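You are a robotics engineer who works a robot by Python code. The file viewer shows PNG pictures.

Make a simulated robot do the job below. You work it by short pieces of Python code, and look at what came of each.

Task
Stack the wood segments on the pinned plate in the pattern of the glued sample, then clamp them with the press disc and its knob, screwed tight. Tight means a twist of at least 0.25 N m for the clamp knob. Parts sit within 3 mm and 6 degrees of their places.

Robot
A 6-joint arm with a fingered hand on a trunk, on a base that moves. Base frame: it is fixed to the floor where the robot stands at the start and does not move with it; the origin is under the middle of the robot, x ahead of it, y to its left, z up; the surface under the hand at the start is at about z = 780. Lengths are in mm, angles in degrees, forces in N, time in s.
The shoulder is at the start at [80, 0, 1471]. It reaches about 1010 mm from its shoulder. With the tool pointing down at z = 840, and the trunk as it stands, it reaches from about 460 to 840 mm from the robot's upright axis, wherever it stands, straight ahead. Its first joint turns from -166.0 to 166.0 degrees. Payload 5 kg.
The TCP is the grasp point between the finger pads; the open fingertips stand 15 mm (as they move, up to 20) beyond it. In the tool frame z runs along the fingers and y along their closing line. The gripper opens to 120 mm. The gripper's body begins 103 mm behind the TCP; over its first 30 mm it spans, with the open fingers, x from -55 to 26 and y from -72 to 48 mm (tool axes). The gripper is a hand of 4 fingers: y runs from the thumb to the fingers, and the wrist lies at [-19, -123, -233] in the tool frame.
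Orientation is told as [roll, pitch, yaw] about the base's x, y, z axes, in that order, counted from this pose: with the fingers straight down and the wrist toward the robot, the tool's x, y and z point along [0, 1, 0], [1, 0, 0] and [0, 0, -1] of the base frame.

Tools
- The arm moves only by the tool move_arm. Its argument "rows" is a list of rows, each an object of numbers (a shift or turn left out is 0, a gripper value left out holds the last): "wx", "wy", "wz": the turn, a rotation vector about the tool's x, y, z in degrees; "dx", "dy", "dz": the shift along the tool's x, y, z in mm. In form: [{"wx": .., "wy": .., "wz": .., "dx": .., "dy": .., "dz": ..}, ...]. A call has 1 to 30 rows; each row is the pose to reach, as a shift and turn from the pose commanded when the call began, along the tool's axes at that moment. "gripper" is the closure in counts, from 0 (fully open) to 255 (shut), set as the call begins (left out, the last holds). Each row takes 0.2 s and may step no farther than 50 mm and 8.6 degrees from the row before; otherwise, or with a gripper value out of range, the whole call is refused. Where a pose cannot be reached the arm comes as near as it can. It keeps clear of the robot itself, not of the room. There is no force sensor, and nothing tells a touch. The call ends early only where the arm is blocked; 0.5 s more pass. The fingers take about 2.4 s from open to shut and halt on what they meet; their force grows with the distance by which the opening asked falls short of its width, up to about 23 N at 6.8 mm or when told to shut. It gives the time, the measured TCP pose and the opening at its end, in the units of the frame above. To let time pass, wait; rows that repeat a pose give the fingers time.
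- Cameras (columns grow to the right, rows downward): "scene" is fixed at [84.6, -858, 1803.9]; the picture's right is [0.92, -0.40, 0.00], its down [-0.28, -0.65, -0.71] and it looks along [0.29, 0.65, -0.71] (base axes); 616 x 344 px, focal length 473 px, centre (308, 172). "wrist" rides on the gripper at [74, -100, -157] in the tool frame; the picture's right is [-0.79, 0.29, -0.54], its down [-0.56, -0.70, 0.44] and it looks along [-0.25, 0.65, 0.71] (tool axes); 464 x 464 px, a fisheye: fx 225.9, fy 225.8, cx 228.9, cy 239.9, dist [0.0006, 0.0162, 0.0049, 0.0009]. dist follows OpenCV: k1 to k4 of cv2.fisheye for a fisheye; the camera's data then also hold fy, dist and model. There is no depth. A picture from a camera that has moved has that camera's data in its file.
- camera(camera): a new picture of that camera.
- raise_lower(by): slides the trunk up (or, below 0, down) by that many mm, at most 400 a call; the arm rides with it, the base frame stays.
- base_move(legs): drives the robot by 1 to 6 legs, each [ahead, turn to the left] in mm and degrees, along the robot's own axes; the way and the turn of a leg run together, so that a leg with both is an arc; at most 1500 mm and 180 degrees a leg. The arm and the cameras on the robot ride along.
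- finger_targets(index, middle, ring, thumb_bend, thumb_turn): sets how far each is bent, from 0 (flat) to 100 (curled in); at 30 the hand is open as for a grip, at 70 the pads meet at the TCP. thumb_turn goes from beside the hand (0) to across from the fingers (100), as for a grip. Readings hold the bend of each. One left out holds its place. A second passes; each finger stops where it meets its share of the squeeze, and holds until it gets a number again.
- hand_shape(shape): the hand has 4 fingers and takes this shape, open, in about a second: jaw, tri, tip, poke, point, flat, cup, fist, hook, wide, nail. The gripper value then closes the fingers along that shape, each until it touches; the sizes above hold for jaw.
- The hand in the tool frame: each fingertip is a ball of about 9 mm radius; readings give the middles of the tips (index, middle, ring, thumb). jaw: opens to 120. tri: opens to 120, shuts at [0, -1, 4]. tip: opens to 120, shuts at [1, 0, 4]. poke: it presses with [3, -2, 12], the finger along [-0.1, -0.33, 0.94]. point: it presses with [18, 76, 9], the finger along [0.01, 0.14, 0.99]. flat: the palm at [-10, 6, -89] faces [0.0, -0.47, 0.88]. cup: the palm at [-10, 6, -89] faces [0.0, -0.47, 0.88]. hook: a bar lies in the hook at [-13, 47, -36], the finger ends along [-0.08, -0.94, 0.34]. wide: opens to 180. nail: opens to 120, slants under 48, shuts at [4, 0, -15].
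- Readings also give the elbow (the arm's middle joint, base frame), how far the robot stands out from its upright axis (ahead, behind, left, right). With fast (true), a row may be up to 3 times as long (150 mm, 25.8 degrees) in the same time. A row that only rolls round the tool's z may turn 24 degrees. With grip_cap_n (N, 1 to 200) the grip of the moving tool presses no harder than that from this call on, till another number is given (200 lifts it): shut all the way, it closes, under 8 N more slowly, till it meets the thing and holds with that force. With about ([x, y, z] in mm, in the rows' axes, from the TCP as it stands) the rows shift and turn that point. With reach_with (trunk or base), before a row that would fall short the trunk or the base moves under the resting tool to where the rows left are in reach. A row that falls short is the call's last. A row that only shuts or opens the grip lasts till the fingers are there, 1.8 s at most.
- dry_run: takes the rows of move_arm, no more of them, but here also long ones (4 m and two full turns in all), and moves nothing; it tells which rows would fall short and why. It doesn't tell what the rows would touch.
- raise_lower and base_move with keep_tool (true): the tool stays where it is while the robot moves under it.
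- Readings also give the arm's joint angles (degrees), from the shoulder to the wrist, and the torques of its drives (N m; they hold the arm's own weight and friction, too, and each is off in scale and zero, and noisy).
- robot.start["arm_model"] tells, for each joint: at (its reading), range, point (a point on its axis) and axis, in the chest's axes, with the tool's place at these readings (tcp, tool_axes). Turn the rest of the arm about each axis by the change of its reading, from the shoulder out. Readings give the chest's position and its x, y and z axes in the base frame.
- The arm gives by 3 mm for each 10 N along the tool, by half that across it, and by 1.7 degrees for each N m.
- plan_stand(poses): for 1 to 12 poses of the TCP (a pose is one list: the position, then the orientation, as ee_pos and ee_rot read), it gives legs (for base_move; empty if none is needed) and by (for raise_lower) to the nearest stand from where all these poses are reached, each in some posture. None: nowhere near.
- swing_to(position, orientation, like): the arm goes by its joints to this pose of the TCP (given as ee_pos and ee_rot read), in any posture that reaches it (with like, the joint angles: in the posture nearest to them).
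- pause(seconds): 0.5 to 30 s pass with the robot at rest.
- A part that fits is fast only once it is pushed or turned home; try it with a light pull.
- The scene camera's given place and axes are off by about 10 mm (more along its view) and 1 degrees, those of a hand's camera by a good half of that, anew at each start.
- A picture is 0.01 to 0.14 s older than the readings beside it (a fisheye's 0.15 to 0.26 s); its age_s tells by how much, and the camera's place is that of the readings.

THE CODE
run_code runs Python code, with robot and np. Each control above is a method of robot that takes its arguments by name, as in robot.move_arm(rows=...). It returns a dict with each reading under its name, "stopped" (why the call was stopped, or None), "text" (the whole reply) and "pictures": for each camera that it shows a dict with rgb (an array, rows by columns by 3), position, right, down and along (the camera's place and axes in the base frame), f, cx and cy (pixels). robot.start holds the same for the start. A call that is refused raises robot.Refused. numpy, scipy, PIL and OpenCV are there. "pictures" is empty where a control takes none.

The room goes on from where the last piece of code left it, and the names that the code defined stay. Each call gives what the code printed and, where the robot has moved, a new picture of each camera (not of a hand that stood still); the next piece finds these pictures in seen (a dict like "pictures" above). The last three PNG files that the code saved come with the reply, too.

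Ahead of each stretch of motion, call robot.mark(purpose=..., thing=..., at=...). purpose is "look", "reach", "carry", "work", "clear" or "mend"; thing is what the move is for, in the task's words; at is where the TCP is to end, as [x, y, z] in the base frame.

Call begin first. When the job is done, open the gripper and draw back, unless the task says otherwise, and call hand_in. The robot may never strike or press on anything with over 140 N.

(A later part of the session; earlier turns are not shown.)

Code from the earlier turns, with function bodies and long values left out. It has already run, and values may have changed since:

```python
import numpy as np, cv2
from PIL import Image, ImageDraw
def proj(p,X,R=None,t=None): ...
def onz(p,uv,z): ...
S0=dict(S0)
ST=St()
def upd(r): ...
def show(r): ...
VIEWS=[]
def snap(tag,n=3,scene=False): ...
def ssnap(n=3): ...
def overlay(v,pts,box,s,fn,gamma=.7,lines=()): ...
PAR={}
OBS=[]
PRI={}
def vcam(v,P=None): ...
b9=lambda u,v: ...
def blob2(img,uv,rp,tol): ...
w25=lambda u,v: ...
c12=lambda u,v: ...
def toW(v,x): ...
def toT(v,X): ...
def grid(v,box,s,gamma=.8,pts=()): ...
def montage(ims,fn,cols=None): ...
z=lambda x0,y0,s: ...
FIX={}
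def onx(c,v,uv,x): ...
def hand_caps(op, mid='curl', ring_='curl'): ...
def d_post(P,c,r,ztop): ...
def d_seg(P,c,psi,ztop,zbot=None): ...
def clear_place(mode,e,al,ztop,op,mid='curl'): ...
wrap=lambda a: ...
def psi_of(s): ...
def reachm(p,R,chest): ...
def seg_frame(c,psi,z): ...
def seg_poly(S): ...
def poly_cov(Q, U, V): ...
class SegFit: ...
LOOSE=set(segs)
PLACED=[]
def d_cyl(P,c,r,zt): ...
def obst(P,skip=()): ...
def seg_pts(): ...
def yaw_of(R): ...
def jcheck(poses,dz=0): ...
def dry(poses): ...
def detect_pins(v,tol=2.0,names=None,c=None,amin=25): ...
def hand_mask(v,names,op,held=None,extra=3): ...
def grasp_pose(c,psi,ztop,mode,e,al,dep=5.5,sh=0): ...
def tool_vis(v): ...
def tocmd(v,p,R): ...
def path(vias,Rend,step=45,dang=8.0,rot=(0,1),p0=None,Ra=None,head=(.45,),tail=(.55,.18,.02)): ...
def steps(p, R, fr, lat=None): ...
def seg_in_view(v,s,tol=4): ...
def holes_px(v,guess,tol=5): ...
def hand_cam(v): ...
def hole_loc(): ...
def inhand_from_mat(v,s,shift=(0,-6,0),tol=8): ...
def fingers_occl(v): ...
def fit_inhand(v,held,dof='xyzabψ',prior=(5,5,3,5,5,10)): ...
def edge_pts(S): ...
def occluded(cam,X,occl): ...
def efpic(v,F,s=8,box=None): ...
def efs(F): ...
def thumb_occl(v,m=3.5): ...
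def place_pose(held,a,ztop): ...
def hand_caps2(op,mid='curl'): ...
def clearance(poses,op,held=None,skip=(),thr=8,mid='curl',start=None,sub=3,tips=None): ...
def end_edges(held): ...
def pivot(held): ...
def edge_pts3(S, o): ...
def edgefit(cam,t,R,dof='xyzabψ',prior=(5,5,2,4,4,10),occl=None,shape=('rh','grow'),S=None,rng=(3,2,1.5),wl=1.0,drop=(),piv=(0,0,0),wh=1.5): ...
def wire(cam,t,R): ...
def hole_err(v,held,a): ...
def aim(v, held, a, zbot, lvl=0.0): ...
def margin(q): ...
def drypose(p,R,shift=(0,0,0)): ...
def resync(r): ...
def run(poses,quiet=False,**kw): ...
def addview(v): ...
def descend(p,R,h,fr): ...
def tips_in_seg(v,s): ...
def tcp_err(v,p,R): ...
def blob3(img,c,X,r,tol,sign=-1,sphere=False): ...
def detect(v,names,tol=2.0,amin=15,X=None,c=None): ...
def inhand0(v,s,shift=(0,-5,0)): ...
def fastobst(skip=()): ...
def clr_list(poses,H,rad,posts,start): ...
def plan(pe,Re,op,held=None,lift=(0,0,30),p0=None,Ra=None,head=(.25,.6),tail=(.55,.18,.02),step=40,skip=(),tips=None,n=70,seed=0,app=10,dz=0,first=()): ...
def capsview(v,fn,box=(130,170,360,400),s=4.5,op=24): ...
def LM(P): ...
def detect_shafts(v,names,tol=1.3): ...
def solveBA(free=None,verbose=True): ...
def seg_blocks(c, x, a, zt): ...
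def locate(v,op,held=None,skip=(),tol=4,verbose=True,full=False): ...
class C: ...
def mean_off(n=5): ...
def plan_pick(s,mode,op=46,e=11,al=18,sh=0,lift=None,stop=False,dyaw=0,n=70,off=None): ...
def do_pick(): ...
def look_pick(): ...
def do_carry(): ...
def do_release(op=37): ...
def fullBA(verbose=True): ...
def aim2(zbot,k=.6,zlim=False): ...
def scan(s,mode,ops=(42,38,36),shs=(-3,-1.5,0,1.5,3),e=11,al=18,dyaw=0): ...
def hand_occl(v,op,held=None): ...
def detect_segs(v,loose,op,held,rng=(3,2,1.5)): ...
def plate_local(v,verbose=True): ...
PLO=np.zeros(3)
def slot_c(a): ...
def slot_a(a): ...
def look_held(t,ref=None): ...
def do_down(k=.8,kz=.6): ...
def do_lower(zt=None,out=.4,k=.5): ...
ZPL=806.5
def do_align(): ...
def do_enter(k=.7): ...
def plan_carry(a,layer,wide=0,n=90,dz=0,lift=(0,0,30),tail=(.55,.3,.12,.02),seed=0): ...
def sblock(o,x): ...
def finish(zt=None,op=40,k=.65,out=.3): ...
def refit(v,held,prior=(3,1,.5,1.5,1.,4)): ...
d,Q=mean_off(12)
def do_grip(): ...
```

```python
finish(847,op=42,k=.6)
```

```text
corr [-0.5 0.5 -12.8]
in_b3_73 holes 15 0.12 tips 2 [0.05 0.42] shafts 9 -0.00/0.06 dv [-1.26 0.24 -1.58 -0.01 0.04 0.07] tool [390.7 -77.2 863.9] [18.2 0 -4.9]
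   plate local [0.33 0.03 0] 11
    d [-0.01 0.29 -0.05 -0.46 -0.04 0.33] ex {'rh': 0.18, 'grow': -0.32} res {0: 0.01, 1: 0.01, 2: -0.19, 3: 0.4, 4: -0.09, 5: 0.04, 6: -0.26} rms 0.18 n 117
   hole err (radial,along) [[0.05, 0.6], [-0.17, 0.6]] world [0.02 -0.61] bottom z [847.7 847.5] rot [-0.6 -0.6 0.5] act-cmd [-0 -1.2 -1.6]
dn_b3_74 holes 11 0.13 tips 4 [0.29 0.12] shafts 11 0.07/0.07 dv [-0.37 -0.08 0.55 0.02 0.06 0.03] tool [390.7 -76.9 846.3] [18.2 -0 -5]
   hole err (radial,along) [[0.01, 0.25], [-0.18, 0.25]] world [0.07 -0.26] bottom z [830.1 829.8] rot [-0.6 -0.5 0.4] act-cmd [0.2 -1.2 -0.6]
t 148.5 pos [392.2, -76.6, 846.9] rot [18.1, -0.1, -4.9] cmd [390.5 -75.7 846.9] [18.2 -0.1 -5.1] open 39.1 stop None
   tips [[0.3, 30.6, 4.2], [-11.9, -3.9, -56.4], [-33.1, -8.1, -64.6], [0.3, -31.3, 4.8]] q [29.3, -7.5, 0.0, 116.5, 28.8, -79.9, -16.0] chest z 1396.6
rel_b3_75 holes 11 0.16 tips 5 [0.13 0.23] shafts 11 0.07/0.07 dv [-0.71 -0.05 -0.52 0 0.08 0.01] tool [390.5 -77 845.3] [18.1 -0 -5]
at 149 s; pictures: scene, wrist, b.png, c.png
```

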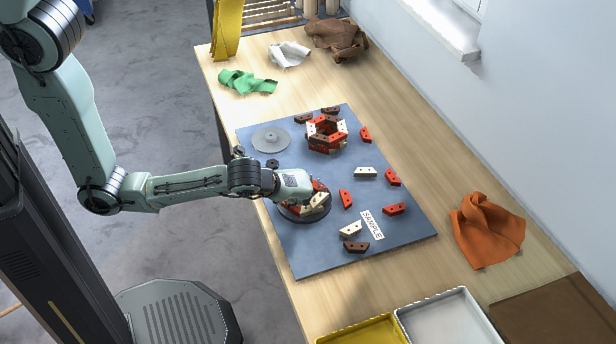

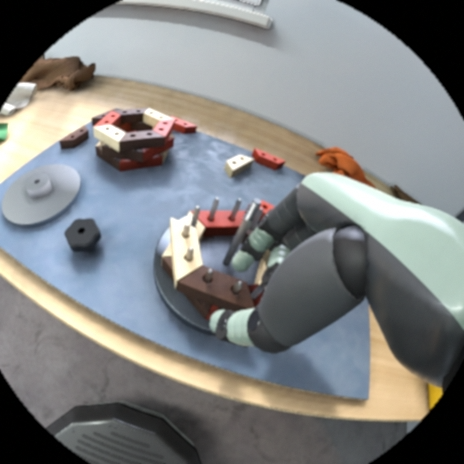

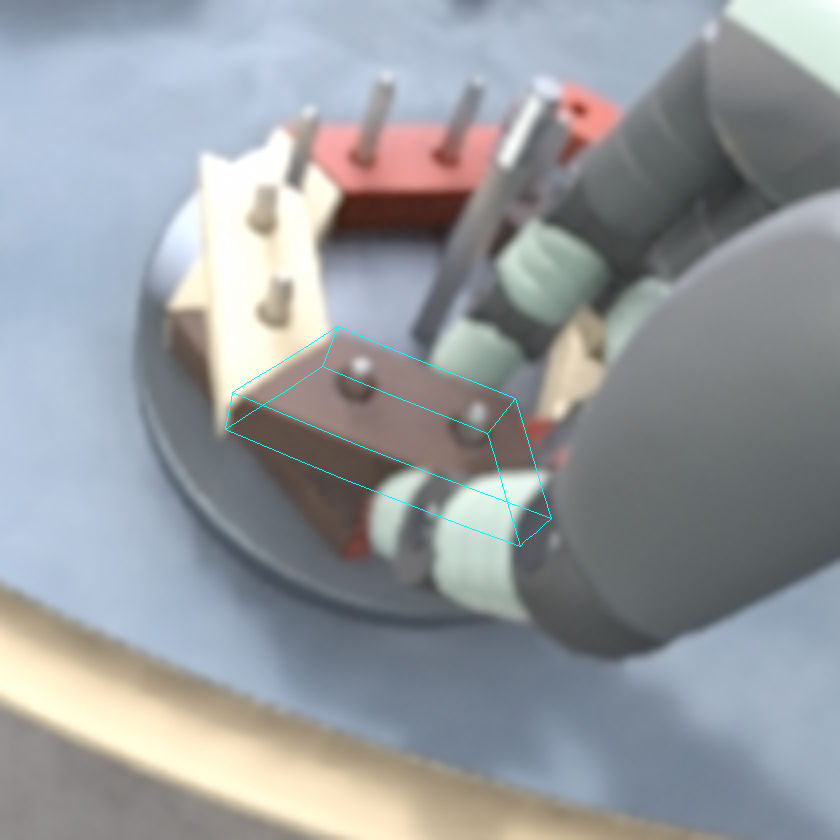

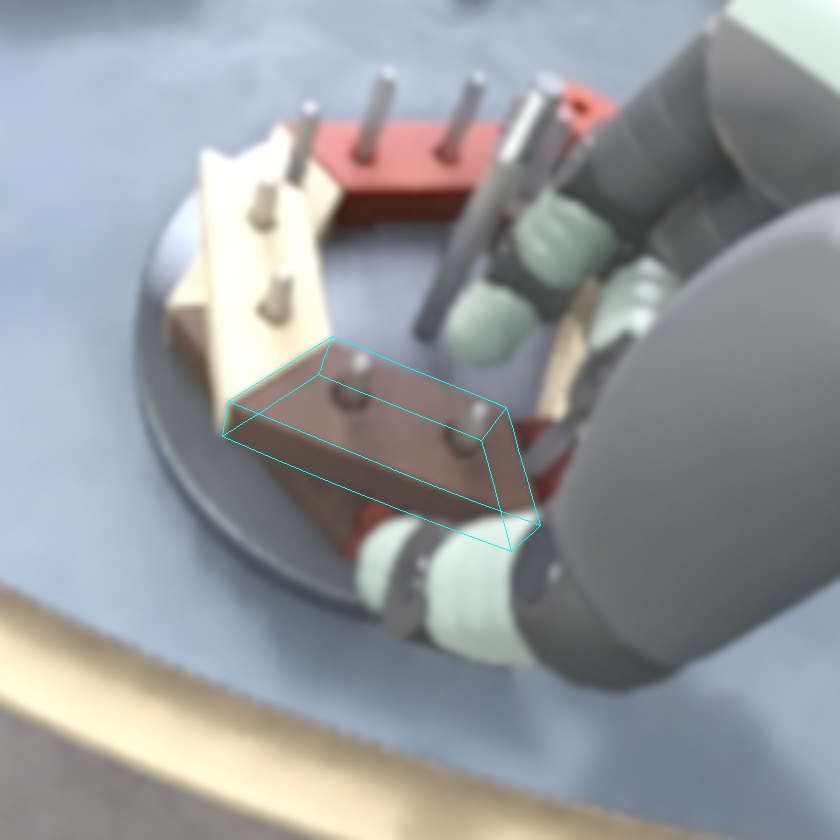

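```python
PLO[:]=0
d,Q=mean_off(12); plan_pick('r1','T',op=42,e=10.5,al=18,sh=0,off=(d+[-.8,0,.4],Q),n=110); print([x[0].round().tolist() for x in C.ps]); do_pick()
```

```text
plan rows 15 clear [2 4 4 -9 10 23 33 50 74 58 50 43 26 14 7] joints (np.float64(14.5), 0, np.float64(10.1), array([-3, 34, 56, 6, -50, 19]))
   at grasp {'r1': (7.6, 'th', 2), 'sample': (10.2, 'th', 2)} rows 22 (np.float64(14.5), 0, np.float64(10.1), array([-3, 35, 51, 7, -46, 18])) every row is in reach
[[390.0, -78.0, 852.0], [390.0, -79.0, 866.0], [390.0, -79.0, 888.0], [412.0, -64.0, 896.0], [444.0, -43.0, 900.0], [478.0, -24.0, 902.0], [514.0, -9.0, 903.0], [552.0, -1.0, 900.0], [590.0, 4.0, 896.0], [628.0, 9.0, 890.0], [666.0, 15.0, 881.0], [699.0, 29.0, 868.0], [717.0, 58.0, 850.0], [722.0, 78.0, 838.0], [724.0, 89.0, 832.0], [724.0, 89.0, 826.0], [724.0, 89.0, 821.0], [724.0, 89.0, 816.0], [724.0, 89.0, 812.0], [724.0, 89.0, 809.0], [724.0, 89.0, 808.0], [724.0, 89.0, 808.0]]
t 153.4 pos [722.6, 88.6, 808.0] rot [17.9, 0.0, -11.9] cmd [723.7 88.6 808.2] [18 -0.2 -12.4] open 39.5 stop None
   tips [[0.3, 30.6, 4.2], [-11.6, -5.1, -55.7], [-33.1, -8.1, -64.6], [0.3, -31.3, 4.8]] q [-2.5, 35.2, 0.0, 50.8, 7.0, -45.9, 17.4] chest z 1396.6
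at_r1_76 holes 6 0.24 tips 0  shafts 0 0.00/0.00 dv [0.68 -0.19 -1.31 0.1 0.05 0.16] tool [724.4 87.3 806.8] [18.1 0.1 -11.9]
   {} [[31.2, -10.6, -5.7], [-30.7, -10.9, -6.2]] tcp err (x,y,up) [-0.1 -0.1 -0.2] rot [0.1 0.1 0.5]
at 153 s; pictures: scene, wrist
```

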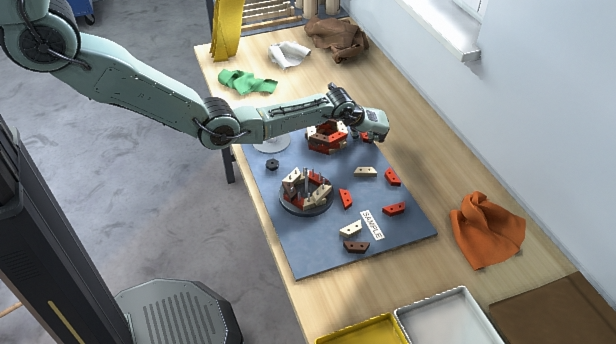

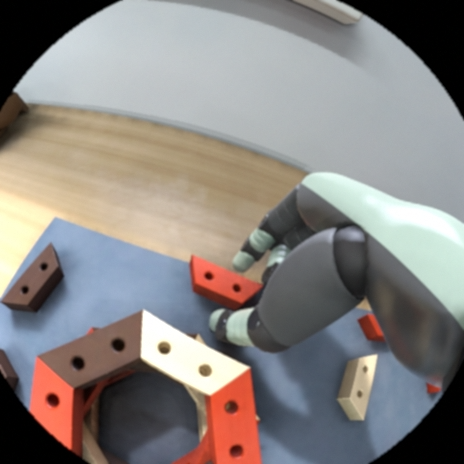

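```python
import inspect
src=open('lib.py').read()
import re,glob
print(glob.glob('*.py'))
def lastdef(f):
    ms=list(re.finditer(r'^def %s\('%f,src,re.M))
    if not ms: return '# none '+f
    s=src[ms[-1].start():]; m=re.search(r'\n(?=\S)',s); return s[:m.start()] if m else s
for f in ['ssnap','snap','run','upd','show','do_down','plan_carry','do_carry','do_align','do_enter','do_lower','do_release','descend','steps','aim','aim2','refit','hole_err','tocmd','tool_vis','inhand0','path','line','dry','jcheck','LM','detect_shafts','wire','up','onz','tri']:
    print(lastdef(f))
```

```text
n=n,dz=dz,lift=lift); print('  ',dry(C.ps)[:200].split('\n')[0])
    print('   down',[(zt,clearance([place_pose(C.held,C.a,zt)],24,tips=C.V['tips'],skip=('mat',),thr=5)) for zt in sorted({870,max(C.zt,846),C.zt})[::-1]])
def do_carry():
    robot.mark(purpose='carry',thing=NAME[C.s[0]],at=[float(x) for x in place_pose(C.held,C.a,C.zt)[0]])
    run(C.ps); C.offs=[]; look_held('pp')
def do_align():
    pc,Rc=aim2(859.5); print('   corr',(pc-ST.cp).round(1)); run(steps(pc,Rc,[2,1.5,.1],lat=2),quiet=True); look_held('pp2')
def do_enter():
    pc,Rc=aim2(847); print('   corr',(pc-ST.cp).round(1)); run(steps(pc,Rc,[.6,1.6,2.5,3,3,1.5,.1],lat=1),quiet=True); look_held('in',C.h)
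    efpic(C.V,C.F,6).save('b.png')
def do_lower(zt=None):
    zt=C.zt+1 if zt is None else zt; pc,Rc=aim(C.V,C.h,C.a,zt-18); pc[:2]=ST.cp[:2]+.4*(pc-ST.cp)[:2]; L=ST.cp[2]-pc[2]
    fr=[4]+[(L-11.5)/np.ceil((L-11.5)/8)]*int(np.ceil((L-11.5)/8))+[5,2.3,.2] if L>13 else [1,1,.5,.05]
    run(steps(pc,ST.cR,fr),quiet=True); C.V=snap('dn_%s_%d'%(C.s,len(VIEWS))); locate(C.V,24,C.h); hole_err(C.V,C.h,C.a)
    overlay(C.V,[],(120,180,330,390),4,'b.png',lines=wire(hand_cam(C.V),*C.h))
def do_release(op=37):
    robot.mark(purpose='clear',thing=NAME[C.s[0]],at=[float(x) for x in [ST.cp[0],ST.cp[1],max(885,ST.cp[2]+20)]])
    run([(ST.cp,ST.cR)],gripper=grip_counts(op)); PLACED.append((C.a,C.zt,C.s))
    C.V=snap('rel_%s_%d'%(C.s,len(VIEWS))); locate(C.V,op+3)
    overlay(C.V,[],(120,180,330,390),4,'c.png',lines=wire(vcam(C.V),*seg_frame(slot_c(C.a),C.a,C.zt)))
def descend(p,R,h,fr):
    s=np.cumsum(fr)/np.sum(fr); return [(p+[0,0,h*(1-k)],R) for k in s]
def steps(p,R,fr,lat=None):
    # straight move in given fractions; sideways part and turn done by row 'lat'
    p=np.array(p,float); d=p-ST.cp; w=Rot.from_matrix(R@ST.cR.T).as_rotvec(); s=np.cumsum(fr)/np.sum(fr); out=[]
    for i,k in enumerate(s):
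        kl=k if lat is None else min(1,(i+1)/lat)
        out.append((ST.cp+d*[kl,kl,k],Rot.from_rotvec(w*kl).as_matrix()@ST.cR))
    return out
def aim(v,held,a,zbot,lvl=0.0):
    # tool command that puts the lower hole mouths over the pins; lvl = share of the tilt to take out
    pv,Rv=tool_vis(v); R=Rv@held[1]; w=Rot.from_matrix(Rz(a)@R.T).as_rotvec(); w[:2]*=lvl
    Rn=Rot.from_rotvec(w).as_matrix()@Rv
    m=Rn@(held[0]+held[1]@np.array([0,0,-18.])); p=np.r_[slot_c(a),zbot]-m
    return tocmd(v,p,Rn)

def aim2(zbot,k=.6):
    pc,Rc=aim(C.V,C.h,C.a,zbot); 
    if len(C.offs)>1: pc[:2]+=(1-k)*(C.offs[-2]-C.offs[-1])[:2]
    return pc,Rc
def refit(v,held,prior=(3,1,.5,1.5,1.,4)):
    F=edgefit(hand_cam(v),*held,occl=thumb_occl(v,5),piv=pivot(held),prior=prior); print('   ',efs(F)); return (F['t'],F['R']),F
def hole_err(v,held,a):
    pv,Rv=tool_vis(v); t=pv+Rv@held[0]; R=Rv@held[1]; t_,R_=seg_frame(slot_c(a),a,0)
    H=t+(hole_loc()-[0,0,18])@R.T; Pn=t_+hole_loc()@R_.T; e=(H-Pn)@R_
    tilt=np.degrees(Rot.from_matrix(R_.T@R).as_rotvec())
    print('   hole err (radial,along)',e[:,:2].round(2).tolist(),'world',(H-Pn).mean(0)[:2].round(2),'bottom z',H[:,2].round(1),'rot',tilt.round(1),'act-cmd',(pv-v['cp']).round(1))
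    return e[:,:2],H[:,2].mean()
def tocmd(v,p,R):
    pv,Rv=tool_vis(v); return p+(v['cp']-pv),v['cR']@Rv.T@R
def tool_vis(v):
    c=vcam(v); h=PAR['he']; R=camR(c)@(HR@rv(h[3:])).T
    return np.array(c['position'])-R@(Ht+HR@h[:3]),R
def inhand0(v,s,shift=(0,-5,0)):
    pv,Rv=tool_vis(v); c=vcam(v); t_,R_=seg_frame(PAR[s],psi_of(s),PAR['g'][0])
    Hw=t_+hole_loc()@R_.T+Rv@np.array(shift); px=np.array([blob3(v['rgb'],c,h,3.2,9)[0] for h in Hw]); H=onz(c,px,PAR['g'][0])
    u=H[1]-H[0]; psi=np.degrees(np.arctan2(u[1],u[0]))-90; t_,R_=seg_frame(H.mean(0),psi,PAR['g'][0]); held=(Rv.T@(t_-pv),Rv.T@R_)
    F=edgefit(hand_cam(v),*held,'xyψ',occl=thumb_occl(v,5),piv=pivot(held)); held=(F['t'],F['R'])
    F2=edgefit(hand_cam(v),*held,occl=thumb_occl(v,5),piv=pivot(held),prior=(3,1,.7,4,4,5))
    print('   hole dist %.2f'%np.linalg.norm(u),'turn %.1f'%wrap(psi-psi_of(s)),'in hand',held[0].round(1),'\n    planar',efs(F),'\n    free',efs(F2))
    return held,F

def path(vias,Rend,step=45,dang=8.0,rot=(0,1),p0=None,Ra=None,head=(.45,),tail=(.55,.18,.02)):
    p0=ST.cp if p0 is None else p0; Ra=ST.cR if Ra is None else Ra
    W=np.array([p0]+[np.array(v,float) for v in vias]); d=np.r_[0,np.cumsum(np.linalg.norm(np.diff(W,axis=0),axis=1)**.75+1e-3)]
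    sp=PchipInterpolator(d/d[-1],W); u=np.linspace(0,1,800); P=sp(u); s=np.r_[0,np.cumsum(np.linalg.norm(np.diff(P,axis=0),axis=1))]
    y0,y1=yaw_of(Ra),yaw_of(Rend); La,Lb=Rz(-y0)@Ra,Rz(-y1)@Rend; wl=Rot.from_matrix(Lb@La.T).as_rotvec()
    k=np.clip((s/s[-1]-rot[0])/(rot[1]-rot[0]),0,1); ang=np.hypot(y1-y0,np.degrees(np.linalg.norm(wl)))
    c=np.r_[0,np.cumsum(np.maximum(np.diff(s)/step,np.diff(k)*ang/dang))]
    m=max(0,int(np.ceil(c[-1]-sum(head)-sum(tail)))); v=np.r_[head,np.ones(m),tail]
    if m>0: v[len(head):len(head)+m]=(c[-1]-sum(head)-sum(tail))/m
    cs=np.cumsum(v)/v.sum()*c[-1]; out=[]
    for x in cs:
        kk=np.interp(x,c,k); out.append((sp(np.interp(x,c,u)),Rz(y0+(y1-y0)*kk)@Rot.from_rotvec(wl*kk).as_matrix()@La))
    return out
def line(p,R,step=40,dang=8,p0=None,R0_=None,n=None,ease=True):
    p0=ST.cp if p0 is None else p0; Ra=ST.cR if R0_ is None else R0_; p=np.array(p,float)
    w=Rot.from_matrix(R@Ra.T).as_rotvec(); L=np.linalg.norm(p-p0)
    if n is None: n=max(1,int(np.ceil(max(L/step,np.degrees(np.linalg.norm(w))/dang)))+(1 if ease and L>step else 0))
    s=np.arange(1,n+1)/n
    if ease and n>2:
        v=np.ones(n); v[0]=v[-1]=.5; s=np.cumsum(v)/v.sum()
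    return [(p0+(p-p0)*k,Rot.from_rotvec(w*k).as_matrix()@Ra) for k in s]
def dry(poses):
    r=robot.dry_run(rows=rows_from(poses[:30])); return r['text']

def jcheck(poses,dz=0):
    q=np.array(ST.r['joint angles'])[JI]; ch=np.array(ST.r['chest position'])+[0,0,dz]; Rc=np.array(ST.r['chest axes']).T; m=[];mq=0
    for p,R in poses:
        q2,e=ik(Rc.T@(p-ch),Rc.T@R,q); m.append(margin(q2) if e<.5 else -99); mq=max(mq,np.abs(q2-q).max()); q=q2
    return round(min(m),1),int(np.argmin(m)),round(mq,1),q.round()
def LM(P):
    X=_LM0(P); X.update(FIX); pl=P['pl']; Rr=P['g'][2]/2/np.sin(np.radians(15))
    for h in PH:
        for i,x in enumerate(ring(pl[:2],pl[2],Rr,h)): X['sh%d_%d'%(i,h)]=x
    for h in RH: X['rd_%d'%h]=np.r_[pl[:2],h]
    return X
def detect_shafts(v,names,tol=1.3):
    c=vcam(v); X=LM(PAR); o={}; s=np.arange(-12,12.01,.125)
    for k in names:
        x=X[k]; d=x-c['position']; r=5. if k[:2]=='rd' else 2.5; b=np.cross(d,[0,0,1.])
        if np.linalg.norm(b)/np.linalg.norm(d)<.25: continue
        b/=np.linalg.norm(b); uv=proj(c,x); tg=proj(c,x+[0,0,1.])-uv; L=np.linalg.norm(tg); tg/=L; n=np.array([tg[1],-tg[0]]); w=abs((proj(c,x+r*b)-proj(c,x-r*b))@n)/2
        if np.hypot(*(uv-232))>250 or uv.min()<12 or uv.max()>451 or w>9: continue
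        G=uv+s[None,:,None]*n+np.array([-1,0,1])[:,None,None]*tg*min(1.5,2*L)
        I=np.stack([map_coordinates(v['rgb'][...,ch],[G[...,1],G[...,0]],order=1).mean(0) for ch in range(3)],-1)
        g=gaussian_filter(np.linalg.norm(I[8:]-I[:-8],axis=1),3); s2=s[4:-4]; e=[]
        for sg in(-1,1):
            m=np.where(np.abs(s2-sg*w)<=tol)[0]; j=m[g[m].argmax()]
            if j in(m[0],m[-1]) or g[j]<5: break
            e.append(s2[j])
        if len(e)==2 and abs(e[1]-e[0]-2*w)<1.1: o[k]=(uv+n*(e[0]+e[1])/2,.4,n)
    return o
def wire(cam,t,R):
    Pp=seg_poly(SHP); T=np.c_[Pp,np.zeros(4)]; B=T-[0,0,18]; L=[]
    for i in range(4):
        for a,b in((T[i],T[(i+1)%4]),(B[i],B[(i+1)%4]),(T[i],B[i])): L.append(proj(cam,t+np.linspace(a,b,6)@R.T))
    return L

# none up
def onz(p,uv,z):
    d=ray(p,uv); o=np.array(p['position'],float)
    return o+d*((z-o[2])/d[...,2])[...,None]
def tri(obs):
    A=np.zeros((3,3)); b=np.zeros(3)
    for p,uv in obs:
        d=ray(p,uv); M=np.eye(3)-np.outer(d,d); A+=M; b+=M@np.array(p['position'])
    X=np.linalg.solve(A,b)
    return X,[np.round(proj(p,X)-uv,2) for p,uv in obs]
at 153 s; pictures: none, as the robot has not moved
```

```python
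Sn=ssnap(8)
cS=vcam(S0); X=LM(PAR)
print(type(Sn), Sn.keys() if isinstance(Sn,dict) else Sn.shape)
v=Sn if isinstance(Sn,dict) else {'rgb':Sn}
pts=[proj(cS,X['pt%d'%i]) for i in range(12)]+[proj(cS,X['rodt'])]
circ=lambda c,r,z:np.c_[c[0]+r*np.cos(np.linspace(0,2*np.pi,60)),c[1]+r*np.sin(np.linspace(0,2*np.pi,60)),np.full(60,z)]
a=overlay(v,pts,(260,150,360,240),9,None,.8,lines=[proj(cS,circ(PAR['pl'],77,ZPL))])
b=overlay(v,[],(260,150,360,240),9,None,.8)
im=Image.new('RGB',(1800,810)); im.paste(a,(0,0)); im.paste(b,(900,0)); im.save('a.png')
overlay(v,[],(150,60,480,300),4,'b.png',.8)
W=snap('chk_%d'%len(VIEWS),n=5); overlay(W,[],(0,0,464,464),2,'c.png',.8)
print(PLACED, PAR['pl'])
```

```text
<class 'dict'> dict_keys(['position', 'right', 'down', 'along', 'f', 'cx', 'cy', 'age_s', 'rgb'])
[(np.float64(25.641038615856758), 824.5, 'r3'), (np.float64(-154.25934867678805), 824.5, 'r2'), (np.float64(145.80970595178826), 824.5, 'b5'), (np.float64(-94.20374498115655), 824.5, 'c3'), (np.float64(-34.27952592206191), 824.5, 'b4'), (np.float64(85.66497715866285), 824.5, 'c4'), (np.float64(-64.36956909274302), 842.5, 'c2'), (np.float64(115.69379027296293), 842.5, 'c6'), (np.float64(175.73609532973614), 842.5, 'b3')] [438.32 -67.64 10.73 856.96 808.24 901.07]
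at 153 s; pictures: a.png, b.png, c.png
```

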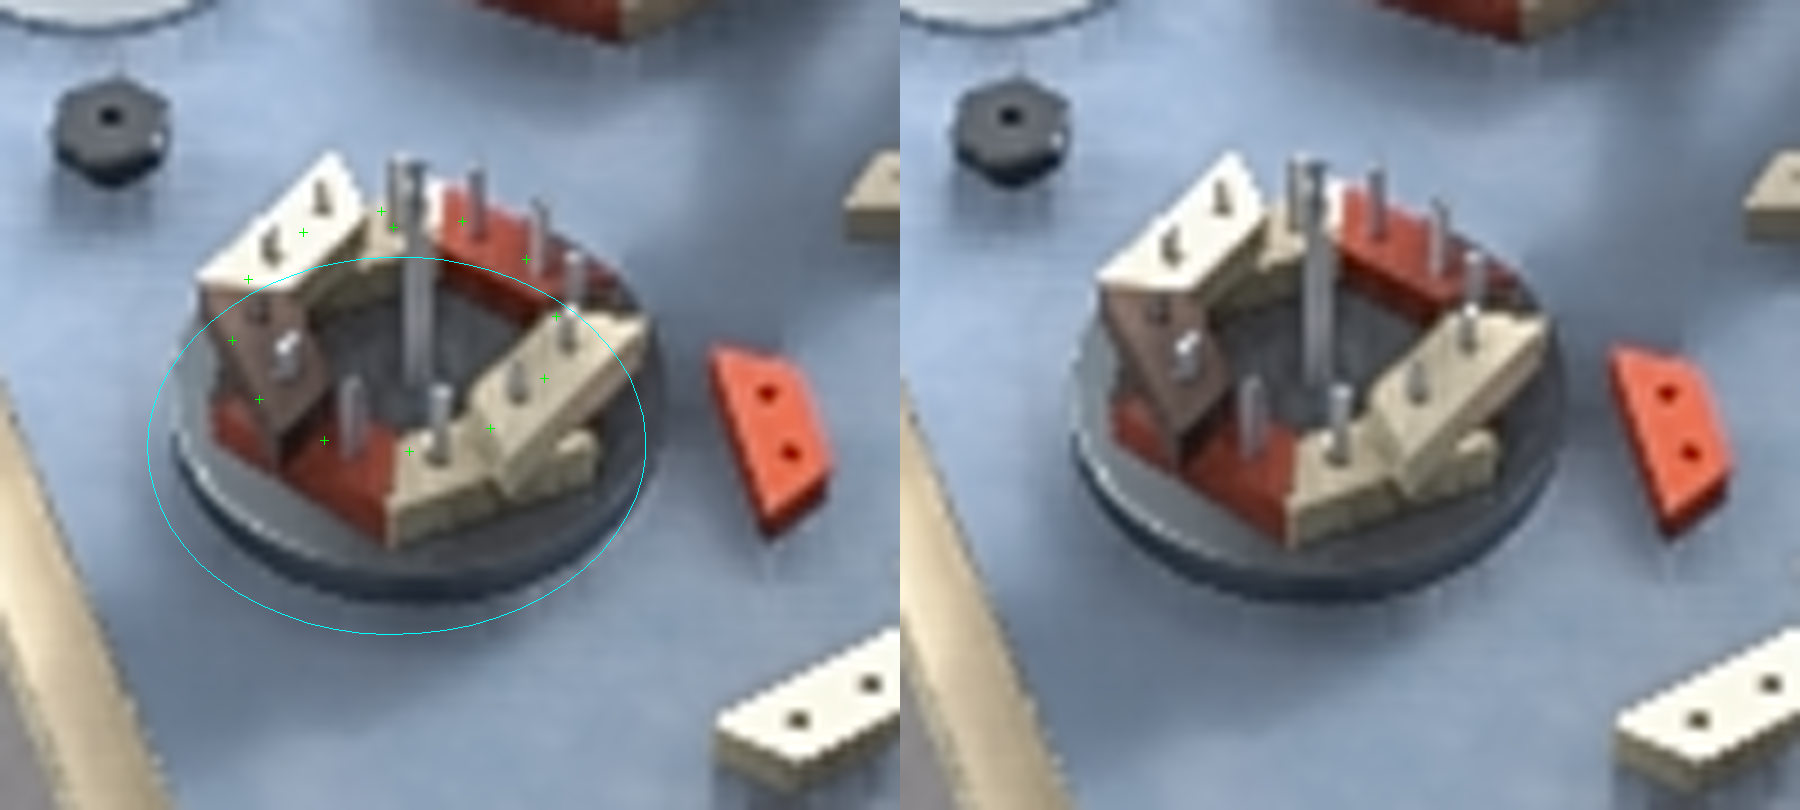

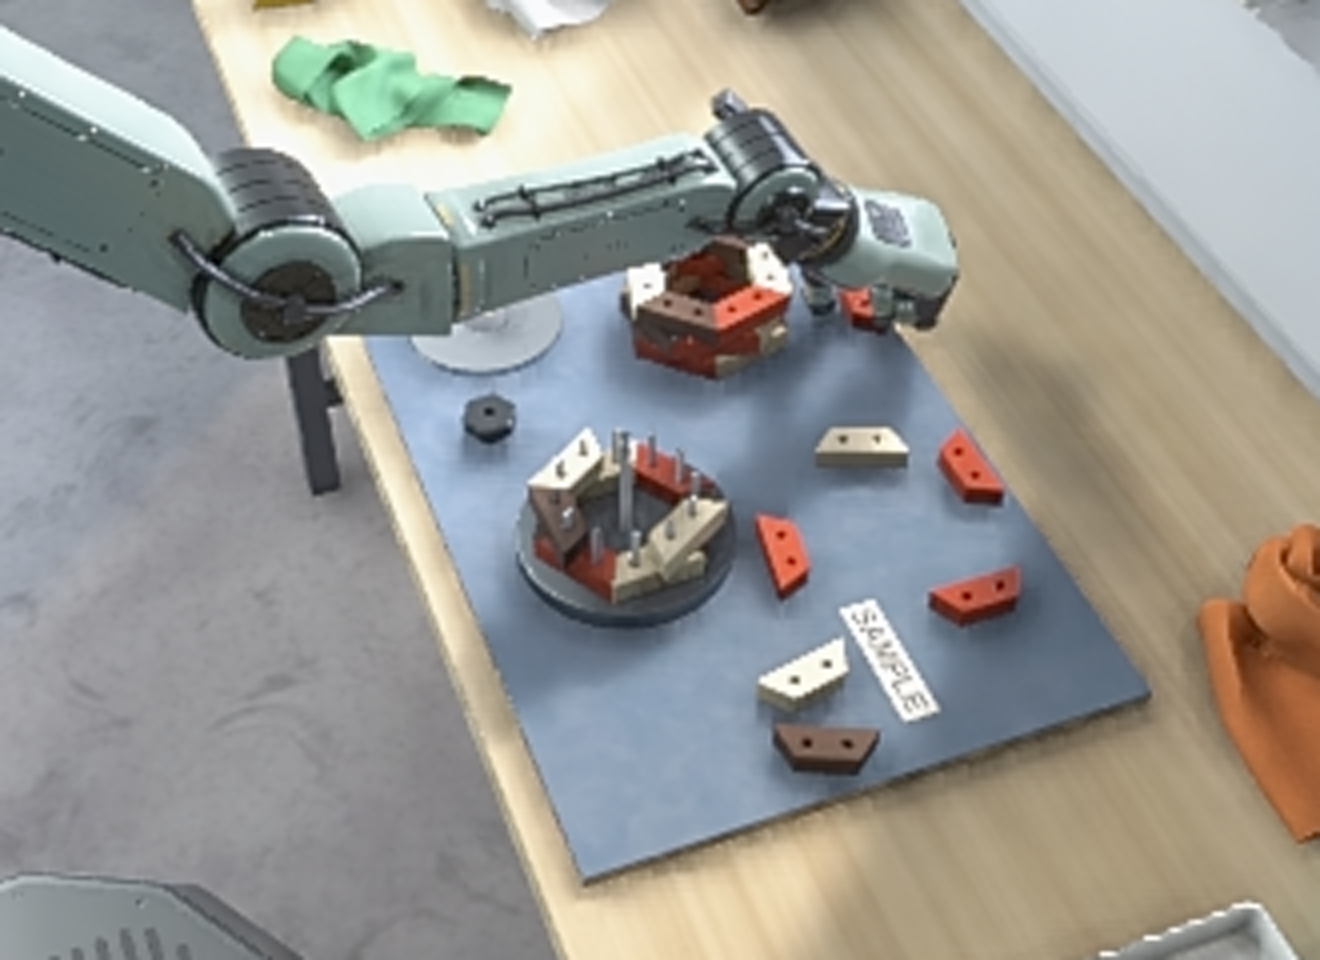

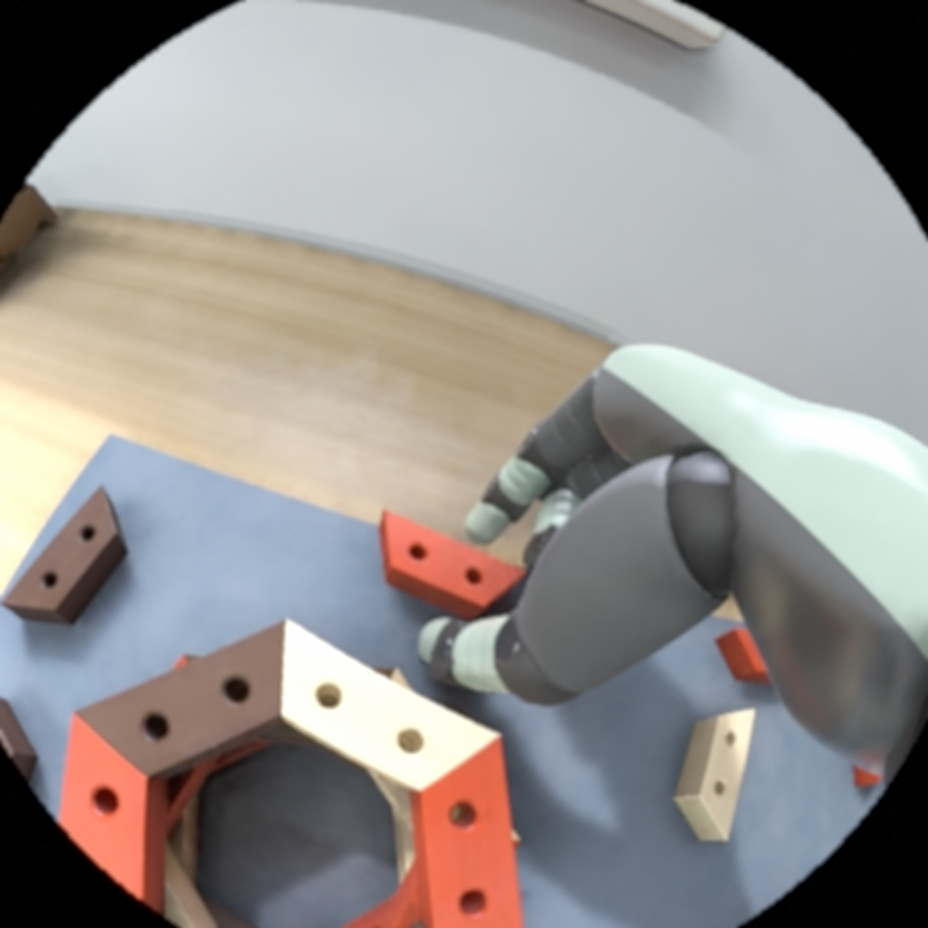

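```python
pk=np.array([(476,173),(541,206),(574,261),(570,316),(517,369),(441,393),(352,383),(288,346),(262,300),(272,237),(322,184),(397,165)],float)
pk=(pk+.5)/9-.5+[260,150]
Wp=onz(cS,pk,PAR['pl'][3]); cen=Wp.mean(0); print(cen, np.hypot(*(Wp-cen)[:,:2].T).round(1))
ang=np.degrees(np.arctan2(*(Wp-cen)[:,1::-1].T)); print(ang.round(1),(ang%30).round(1),(ang%30).mean())
print('shift',cen[:2]-PAR['pl'][:2],np.linalg.norm(cen[:2]-PAR['pl'][:2]))
print([ (k,PAR[k].round(1)) for k in PAR if k[:2]!='v_'])
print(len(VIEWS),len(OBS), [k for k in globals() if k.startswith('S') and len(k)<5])
print(PRI.keys().__len__(), {k:PRI[k] for k in PRI if k[:2]!='v_'})
```

```text
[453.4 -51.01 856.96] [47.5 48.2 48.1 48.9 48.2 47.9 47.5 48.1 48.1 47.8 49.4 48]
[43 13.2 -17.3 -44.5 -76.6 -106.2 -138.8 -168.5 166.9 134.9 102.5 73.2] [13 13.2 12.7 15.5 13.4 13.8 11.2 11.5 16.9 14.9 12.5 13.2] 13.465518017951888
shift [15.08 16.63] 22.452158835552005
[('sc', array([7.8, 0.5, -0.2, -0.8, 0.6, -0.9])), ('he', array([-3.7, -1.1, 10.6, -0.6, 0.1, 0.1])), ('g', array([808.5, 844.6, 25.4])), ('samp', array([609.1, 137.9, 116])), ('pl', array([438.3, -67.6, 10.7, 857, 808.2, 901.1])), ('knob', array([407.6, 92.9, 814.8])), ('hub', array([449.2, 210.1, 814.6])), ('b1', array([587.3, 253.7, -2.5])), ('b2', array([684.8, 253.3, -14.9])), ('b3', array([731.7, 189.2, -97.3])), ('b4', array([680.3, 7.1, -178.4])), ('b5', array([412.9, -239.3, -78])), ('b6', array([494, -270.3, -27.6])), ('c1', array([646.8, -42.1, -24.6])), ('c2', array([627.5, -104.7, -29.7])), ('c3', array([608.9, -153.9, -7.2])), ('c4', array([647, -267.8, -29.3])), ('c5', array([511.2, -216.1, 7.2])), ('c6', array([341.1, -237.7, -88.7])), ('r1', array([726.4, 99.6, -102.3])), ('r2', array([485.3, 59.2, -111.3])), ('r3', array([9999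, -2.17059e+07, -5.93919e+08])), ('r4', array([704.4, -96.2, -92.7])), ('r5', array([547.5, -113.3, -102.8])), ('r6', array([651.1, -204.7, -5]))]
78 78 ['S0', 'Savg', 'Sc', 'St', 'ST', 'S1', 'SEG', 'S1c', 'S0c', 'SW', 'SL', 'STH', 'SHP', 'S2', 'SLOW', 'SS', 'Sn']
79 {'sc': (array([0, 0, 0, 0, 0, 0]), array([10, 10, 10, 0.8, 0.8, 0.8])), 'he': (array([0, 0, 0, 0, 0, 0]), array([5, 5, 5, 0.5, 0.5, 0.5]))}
at 153 s; pictures: none, as the robot has not moved
```

```python
PL_OLD=PAR['pl'].copy(); X=LM(PAR)
isplate=lambda k:k[:2] in('pt','pb','sh','rd') or k[:3]=='rod'
for k in X:
    if isplate(k): FIX['O'+k]=X[k].copy()
for v,o in OBS:
    for k in list(o):
        if isplate(k): o['O'+k]=o.pop(k)
PAR['pl'][:3]=[453.4,-51.0,13.3]; PLO[:]=0
PLACED[:]=[(float(slot_a(a)),zt,s) for a,zt,s in PLACED]
# refine with the top faces of the stacked segments in the scene picture
cN=dict(cS); cN['rgb']=Sn['rgb']
for a,zt,s in PLACED[6:]:
    t,R=seg_frame(slot_c(a),a,zt); F=edgefit(cN,t,R,'xyψ',drop=(4,5),rng=(1.5,1,1),shape=()); print(s,round(a,1),(F['t']-t).round(1),efs(F))
X=LM(PAR); L=[]
for a,zt,s in PLACED[6:]: L+=wire(cN,*seg_frame(slot_c(a),a,zt))[::3]
for i in range(12): L.append(proj(cN,np.array([X['pt%d'%i],X['pt%d'%i]-[0,0,14]])))
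L.append(proj(cN,np.array([X['rodt'],X['rodb']]))); L.append(proj(cN,circ(PAR['pl'],77,ZPL)))
overlay(Sn,[],(270,155,345,225),13,'a.png',.8,lines=L)
scan('r5','F',ops=(42,38,36,34),shs=(-1.5,0,1.5,3,4.5),e=11.5)
```

```text
c2 -61.7 [2 3.7 0] d [-2.32 3.57 0 0 0 -1.9] ex {} res {1: -0.07, 2: 0.01} rms 0.08 n 37
c6 118.3 [1.6 3.7 0] d [2.53 -3.18 0 0 0 -0.63] ex {} res {0: -0.03, 3: -0.04} rms 0.11 n 51
b3 178.3 [1 1.2 0] d [-0.92 -1.28 0 0 0 -5.73] ex {} res {2: -0.1, 3: 0.02} rms 0.20 n 36
r5 42 -1.5:plate=2.8 r5=7.8 placed=7.7 | 0:plate=3.9 r5=7.5 | 1.5:r5=6.0 plate=5.1 | 3:r5=4.5 plate=6.3 | 4.5:r5=3.0 plate=7.5
r5 38 -1.5:r5=5.8 plate=4.2 placed=8.8 | 0:r5=5.6 plate=5.3 | 1.5:r5=4.1 plate=6.4 | 3:r5=2.6 plate=7.6 | 4.5:r5=1.0 plate=8.8
r5 36 -1.5:r5=4.8 plate=4.9 | 0:r5=4.5 plate=6.0 | 1.5:r5=3.1 plate=7.1 | 3:r5=1.6 plate=8.3 | 4.5:r5=0.0
r5 34 -1.5:r5=3.8 plate=5.5 | 0:r5=3.5 plate=6.6 | 1.5:r5=2.0 plate=7.8 | 3:r5=0.6 plate=9.0 | 4.5:r5=-1.0
at 153 s; pictures: a.png
```

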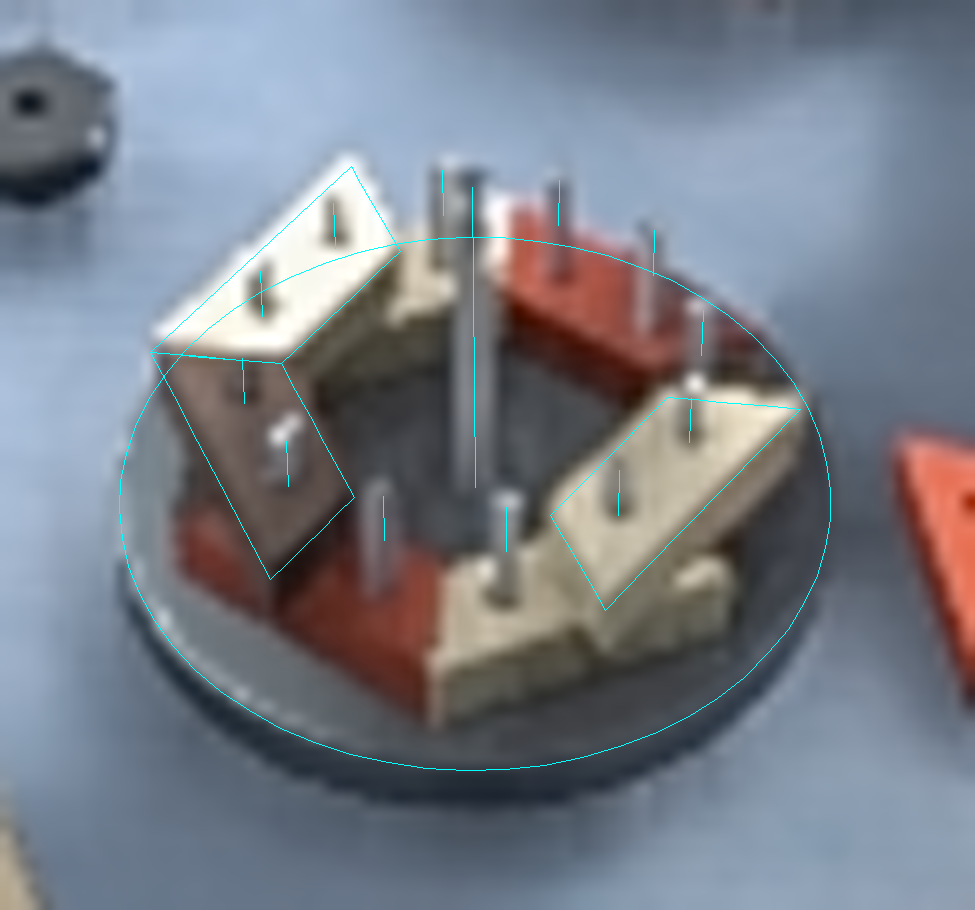

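```python
PAR['pl'][:3]=[454.0,-49.6,13.0]; PLACED[:]=[(float(slot_a(a)),zt,s) for a,zt,s in PLACED]
print(C.s,C.mode,C.op,ST.cp,ST.r['chest position'])
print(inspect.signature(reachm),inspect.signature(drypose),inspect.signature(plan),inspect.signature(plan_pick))
do_grip()
LOOSE.discard('r1')
for dz in (0,40,80):
    print(dz,[jcheck([place_pose(C.held,slot_a(58),z)],dz)[0] for z in (881,846)], jcheck([(ST.cp+[0,0,dz],ST.cR)],dz)[0])
```

```text
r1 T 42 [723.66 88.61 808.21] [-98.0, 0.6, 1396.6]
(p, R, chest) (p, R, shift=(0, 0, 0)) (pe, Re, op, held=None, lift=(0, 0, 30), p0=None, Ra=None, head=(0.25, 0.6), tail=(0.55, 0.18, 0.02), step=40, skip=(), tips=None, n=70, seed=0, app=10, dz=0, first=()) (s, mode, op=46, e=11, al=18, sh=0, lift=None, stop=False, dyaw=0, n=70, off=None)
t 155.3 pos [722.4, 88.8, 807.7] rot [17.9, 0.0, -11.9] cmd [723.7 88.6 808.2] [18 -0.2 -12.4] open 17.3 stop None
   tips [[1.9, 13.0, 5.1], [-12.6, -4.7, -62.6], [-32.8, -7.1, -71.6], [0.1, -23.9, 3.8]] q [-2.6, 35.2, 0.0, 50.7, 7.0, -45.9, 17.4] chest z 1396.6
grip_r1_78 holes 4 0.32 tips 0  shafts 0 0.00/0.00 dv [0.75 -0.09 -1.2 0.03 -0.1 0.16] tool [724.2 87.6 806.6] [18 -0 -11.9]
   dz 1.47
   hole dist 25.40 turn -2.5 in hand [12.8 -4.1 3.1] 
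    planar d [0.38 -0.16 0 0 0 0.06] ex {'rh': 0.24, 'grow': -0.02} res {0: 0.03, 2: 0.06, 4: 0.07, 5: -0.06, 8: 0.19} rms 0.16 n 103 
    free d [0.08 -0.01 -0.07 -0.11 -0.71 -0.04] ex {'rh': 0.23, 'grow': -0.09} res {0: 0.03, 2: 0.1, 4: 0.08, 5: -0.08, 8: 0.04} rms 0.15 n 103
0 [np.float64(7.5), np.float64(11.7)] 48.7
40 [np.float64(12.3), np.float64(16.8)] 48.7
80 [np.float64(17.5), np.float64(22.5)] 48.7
at 155 s; pictures: scene, wrist, a.png
```

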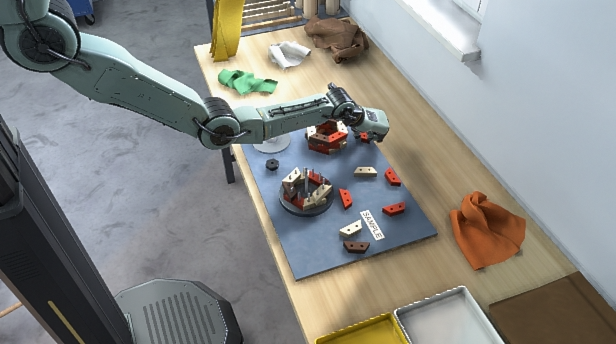

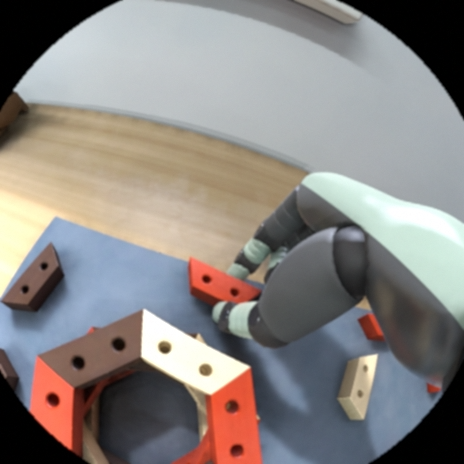

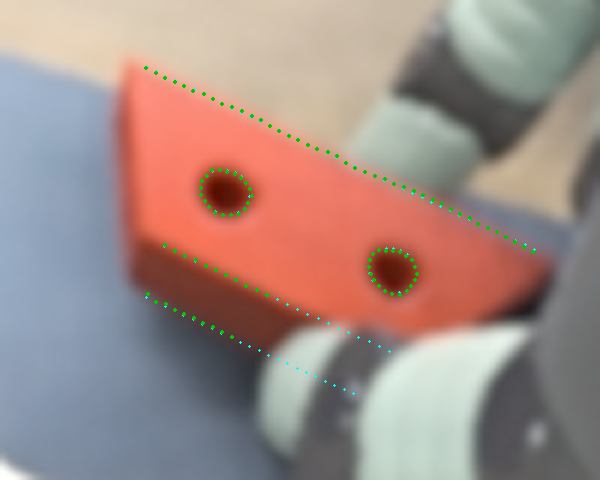

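```python
def ideal_held(mode,e=11,al=18):
    p,R=grasp_pose(np.array([0,0.]),0 if mode=='T' else 180,0,mode,e,al); t_,R_=seg_frame([0,0],0 if mode=='T' else 180,0); return R.T@(t_-p),R.T@R_
TODO=[('r1','T',58,2),('r5','F',-122,2),('b2','T',-2,2),('b6','T',28,3),('c1','T',-32,3),('r4','T',-92,3),('b1','F',-152,3),('c5','F',148,3),('r6','F',88,3)]
def table(bases,trs,todo=TODO):
    for s,m,a,l in todo:
        pk=grasp_pose(PAR[s],psi_of(s),PAR['g'][0],m,11,18); h=ideal_held(m); P=[pk,(pk[0]+[0,0,60],pk[1])]; Q=[place_pose(h,slot_a(a),z) for z in(885,ZPL+18*l)]
        print(s,m,a,' | '.join('b%d: '%b+' '.join('%3.0f/%-3.0f'%tuple(min(float(np.ravel(reachm(p,R,np.array([b,0.6,1471.6+t])))[0]) for p,R in S_) for S_ in(P,Q)) for t in trs) for b in bases))
print(reachm(ST.cp,ST.cR,np.array(ST.r['chest position'])))
table((-98,-40,20),(-75,-35,5,40))
```

```text
(np.float64(48.73502394933298), array([-2.47, 35.19, 50.74, 6.77, -45.65, 17.9]))
Traceback (most recent call last):
  File "code116", line 8, in <genexpr>
    print(s,m,a,' | '.join('b%d: '%b+' '.join('%3.0f/%-3.0f'%tuple(min(float(np.ravel(reachm(p,R,np.array([b,0.6,1471.6+t])))[0]) for p,R in S_) for S_ in(P,Q)) for t in trs) for b in bases))
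                                     ~~~~~~~~^^^^^^^^^^^^^^^^^^^^^^^^^^^^^^^^^^^^^^^^^^^^^^^^^^^^^^^^^^^^^^^^^^^^^^^^^^^^^^^^^^^^^^^^^^^^^^^^^^^^^^^^^^^^^^^^^^^^^^^^^^^^^^^^^
  File "code116", line 8, in <genexpr>
    print(s,m,a,' | '.join('b%d: '%b+' '.join('%3.0f/%-3.0f'%tuple(min(float(np.ravel(reachm(p,R,np.array([b,0.6,1471.6+t])))[0]) for p,R in S_) for S_ in(P,Q)) for t in trs) for b in bases))
                                                             ~~~~~^^^^^^^^^^^^^^^^^^^^^^^^^^^^^^^^^^^^^^^^^^^^^^^^^^^^^^^^^^^^^^^^^^^^^^^^^^^^^^^^^^^^^^^^^^^^^^
  File "code116", line 8, in <genexpr>
    print(s,m,a,' | '.join('b%d: '%b+' '.join('%3.0f/%-3.0f'%tuple(min(float(np.ravel(reachm(p,R,np.array([b,0.6,1471.6+t])))[0]) for p,R in S_) for S_ in(P,Q)) for t in trs) for b in bases))
                                                                   ~~~^^^^^^^^^^^^^^^^^^^^^^^^^^^^^^^^^^^^^^^^^^^^^^^^^^^^^^^^^^^^^^^^^^^^^^^^^^
ValueError: setting an array element with a sequence. The requested array has an inhomogeneous shape after 1 dimensions. The detected shape was (2,) + inhomogeneous part.
at 155 s; pictures: none, as the robot has not moved
```

```python
def table(bases,trs,todo=TODO):
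    for s,m,a,l in todo:
        pk=grasp_pose(PAR[s],psi_of(s),PAR['g'][0],m,11,18); h=ideal_held(m); P=[pk,(pk[0]+[0,0,60],pk[1])]; Q=[place_pose(h,slot_a(a),z) for z in(885,ZPL+18*l)]
        print(s,m,'%4d'%a,' | '.join('b%d: '%b+' '.join('%3.0f/%-3.0f'%tuple(min(float(reachm(p,R,np.array([b,0.6,1471.6+t]))[0]) for p,R in S_) for S_ in(P,Q)) for t in trs) for b in bases))
table((-98,-40,20,50),(-100,-75,-35,5,40))
```

```text
r1 T   58 b-98:  54/5    48/8    36/13  -99/18  -99/23  | b-40:  48/1    52/3    59/8    48/13   35/18  | b20:  44/-3   48/-1   48/4    48/9    49/13  | b50:  42/-5   42/-2   42/2    42/7    42/12 
r5 F -122 b-98:  37/-2   40/0    43/5    43/10   44/15  | b-40:  33/-7   32/-4   32/0    32/5    32/10  | b20:  22/-12  21/-9   21/-4   21/1    21/5   | b50:  17/-14  16/-11  15/-6   16/-1   16/3  
b2 T   -2 b-98: -99/30  -99/33  -99/34  -99/34  -99/34  | b-40: -99/25  -99/24  -99/23  -99/23  -99/23  | b20:  19/14  -99/13  -99/12  -99/12  -99/12  | b50:  22/9    25/7   -99/6   -99/6   -99/6  
b6 T   28 b-98: -99/18  -99/21  -99/26  -99/31  -99/36  | b-40:   0/14    4/17  -99/22  -99/27  -99/32  | b20:  -8/10   -5/14    1/19  -99/24  -99/25  | b50: -11/9    -8/12   -2/17    4/20  -99/20 
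c1 T  -32 b-98:  12/26   15/25  -99/23  -99/23  -99/23  | b-40:   6/15    9/13   14/12   19/11  -99/11  | b20:   1/3     4/1     8/-1   14/-1   18/-1  | b50:  -1/-4    2/-5    6/-7   11/-7   16/-7 
r4 T  -92 b-98:  45/13   37/16    7/21  -99/24  -99/24  | b-40:  42/12   46/14   50/12   37/12  -99/12  | b20:  37/3    40/1    46/-1   52/-1   48/-1  | b50:  34/-4   38/-6   44/-7   49/-8   49/-7 
b1 F -152 b-98:   9/10   13/13  -99/18  -99/23  -99/28  | b-40:   2/6     5/9    11/14   17/19  -99/24  | b20:  -4/2    -1/5     4/10   10/15   15/16  | b50:  -7/-0   -4/3     1/8     7/11   12/11 
c5 F  148 b-98:  30/8    34/6    35/4    35/4    35/4   | b-40:  24/-5   24/-7   23/-8   23/-8   23/-8  | b20:  12/-20  12/-21  11/-22  11/-22  11/-21 | b50:   6/-27   6/-28   5/-28   5/-28   5/-27
r6 F   88 b-98:  30/5    33/8    39/13   31/18  -99/22  | b-40:  26/2    29/5    34/10   40/16   45/17  | b20:  23/-0   27/3    32/6    37/5    42/5   | b50:  23/-2   26/1    31/0    37/-0   37/-0
at 155 s; pictures: none, as the robot has not moved
```

```python
robot.mark(purpose='carry',thing='red wood segment',at=[float(x) for x in place_pose(C.held,slot_a(58),842.5)[0]])
r=robot.raise_lower(by=70); resync(r); show(r)
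LOOSE.add('r1'); plan_carry(58,2,lift=(-5,0,4),n=120)
print([p.round(0).tolist() for p,R in C.ps])
```

```text
t 156.7 pos [722.8, 87.8, 875.6] rot [17.9, -0.1, -11.9] cmd [722.8 87.8 875.6] [17.9 -0.1 -11.9] open 18.1 stop None
   tips [[2.0, 15.6, 5.2], [-10.8, -3.7, -68.4], [-32.6, -4.0, -78.2], [0.1, -22.4, 4.2]] q [-2.6, 35.1, 0.0, 50.8, 7.0, -45.7, 17.4] chest z 1466.0
   base [-98.0, 0.7, 0.1]
t 156.7 pos [722.8, 87.8, 875.6] rot [17.9, -0.1, -11.9] cmd [722.8 87.8 875.6] [17.9 -0.1 -11.9] open 18.1 stop None
   tips [[2.0, 15.6, 5.2], [-10.8, -3.7, -68.4], [-32.6, -4.0, -78.2], [0.1, -22.4, 4.2]] q [-2.6, 35.1, 0.0, 50.8, 7.0, -45.7, 17.4] chest z 1466.0
   plan rows 14 clear [31 25 23 25 27 29 31 38 36 22 16 11 9 8] joints (np.float64(15.5), 13, np.float64(11.9), array([17, 26, 68, 41, -99, -67]))
   every row is in reach
   down [(872, {}), (848, {}), (842.5, {'placed': (4.1, 'ix', 0)})]
[[714.0, 88.0, 881.0], [698.0, 83.0, 883.0], [675.0, 74.0, 885.0], [652.0, 63.0, 887.0], [628.0, 53.0, 889.0], [606.0, 41.0, 891.0], [584.0, 29.0, 893.0], [562.0, 16.0, 895.0], [539.0, 5.0, 897.0], [516.0, -5.0, 897.0], [503.0, -9.0, 891.0], [496.0, -10.0, 887.0], [493.0, -11.0, 885.0], [492.0, -11.0, 884.0]]
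at 157 s; pictures: scene, wrist
```

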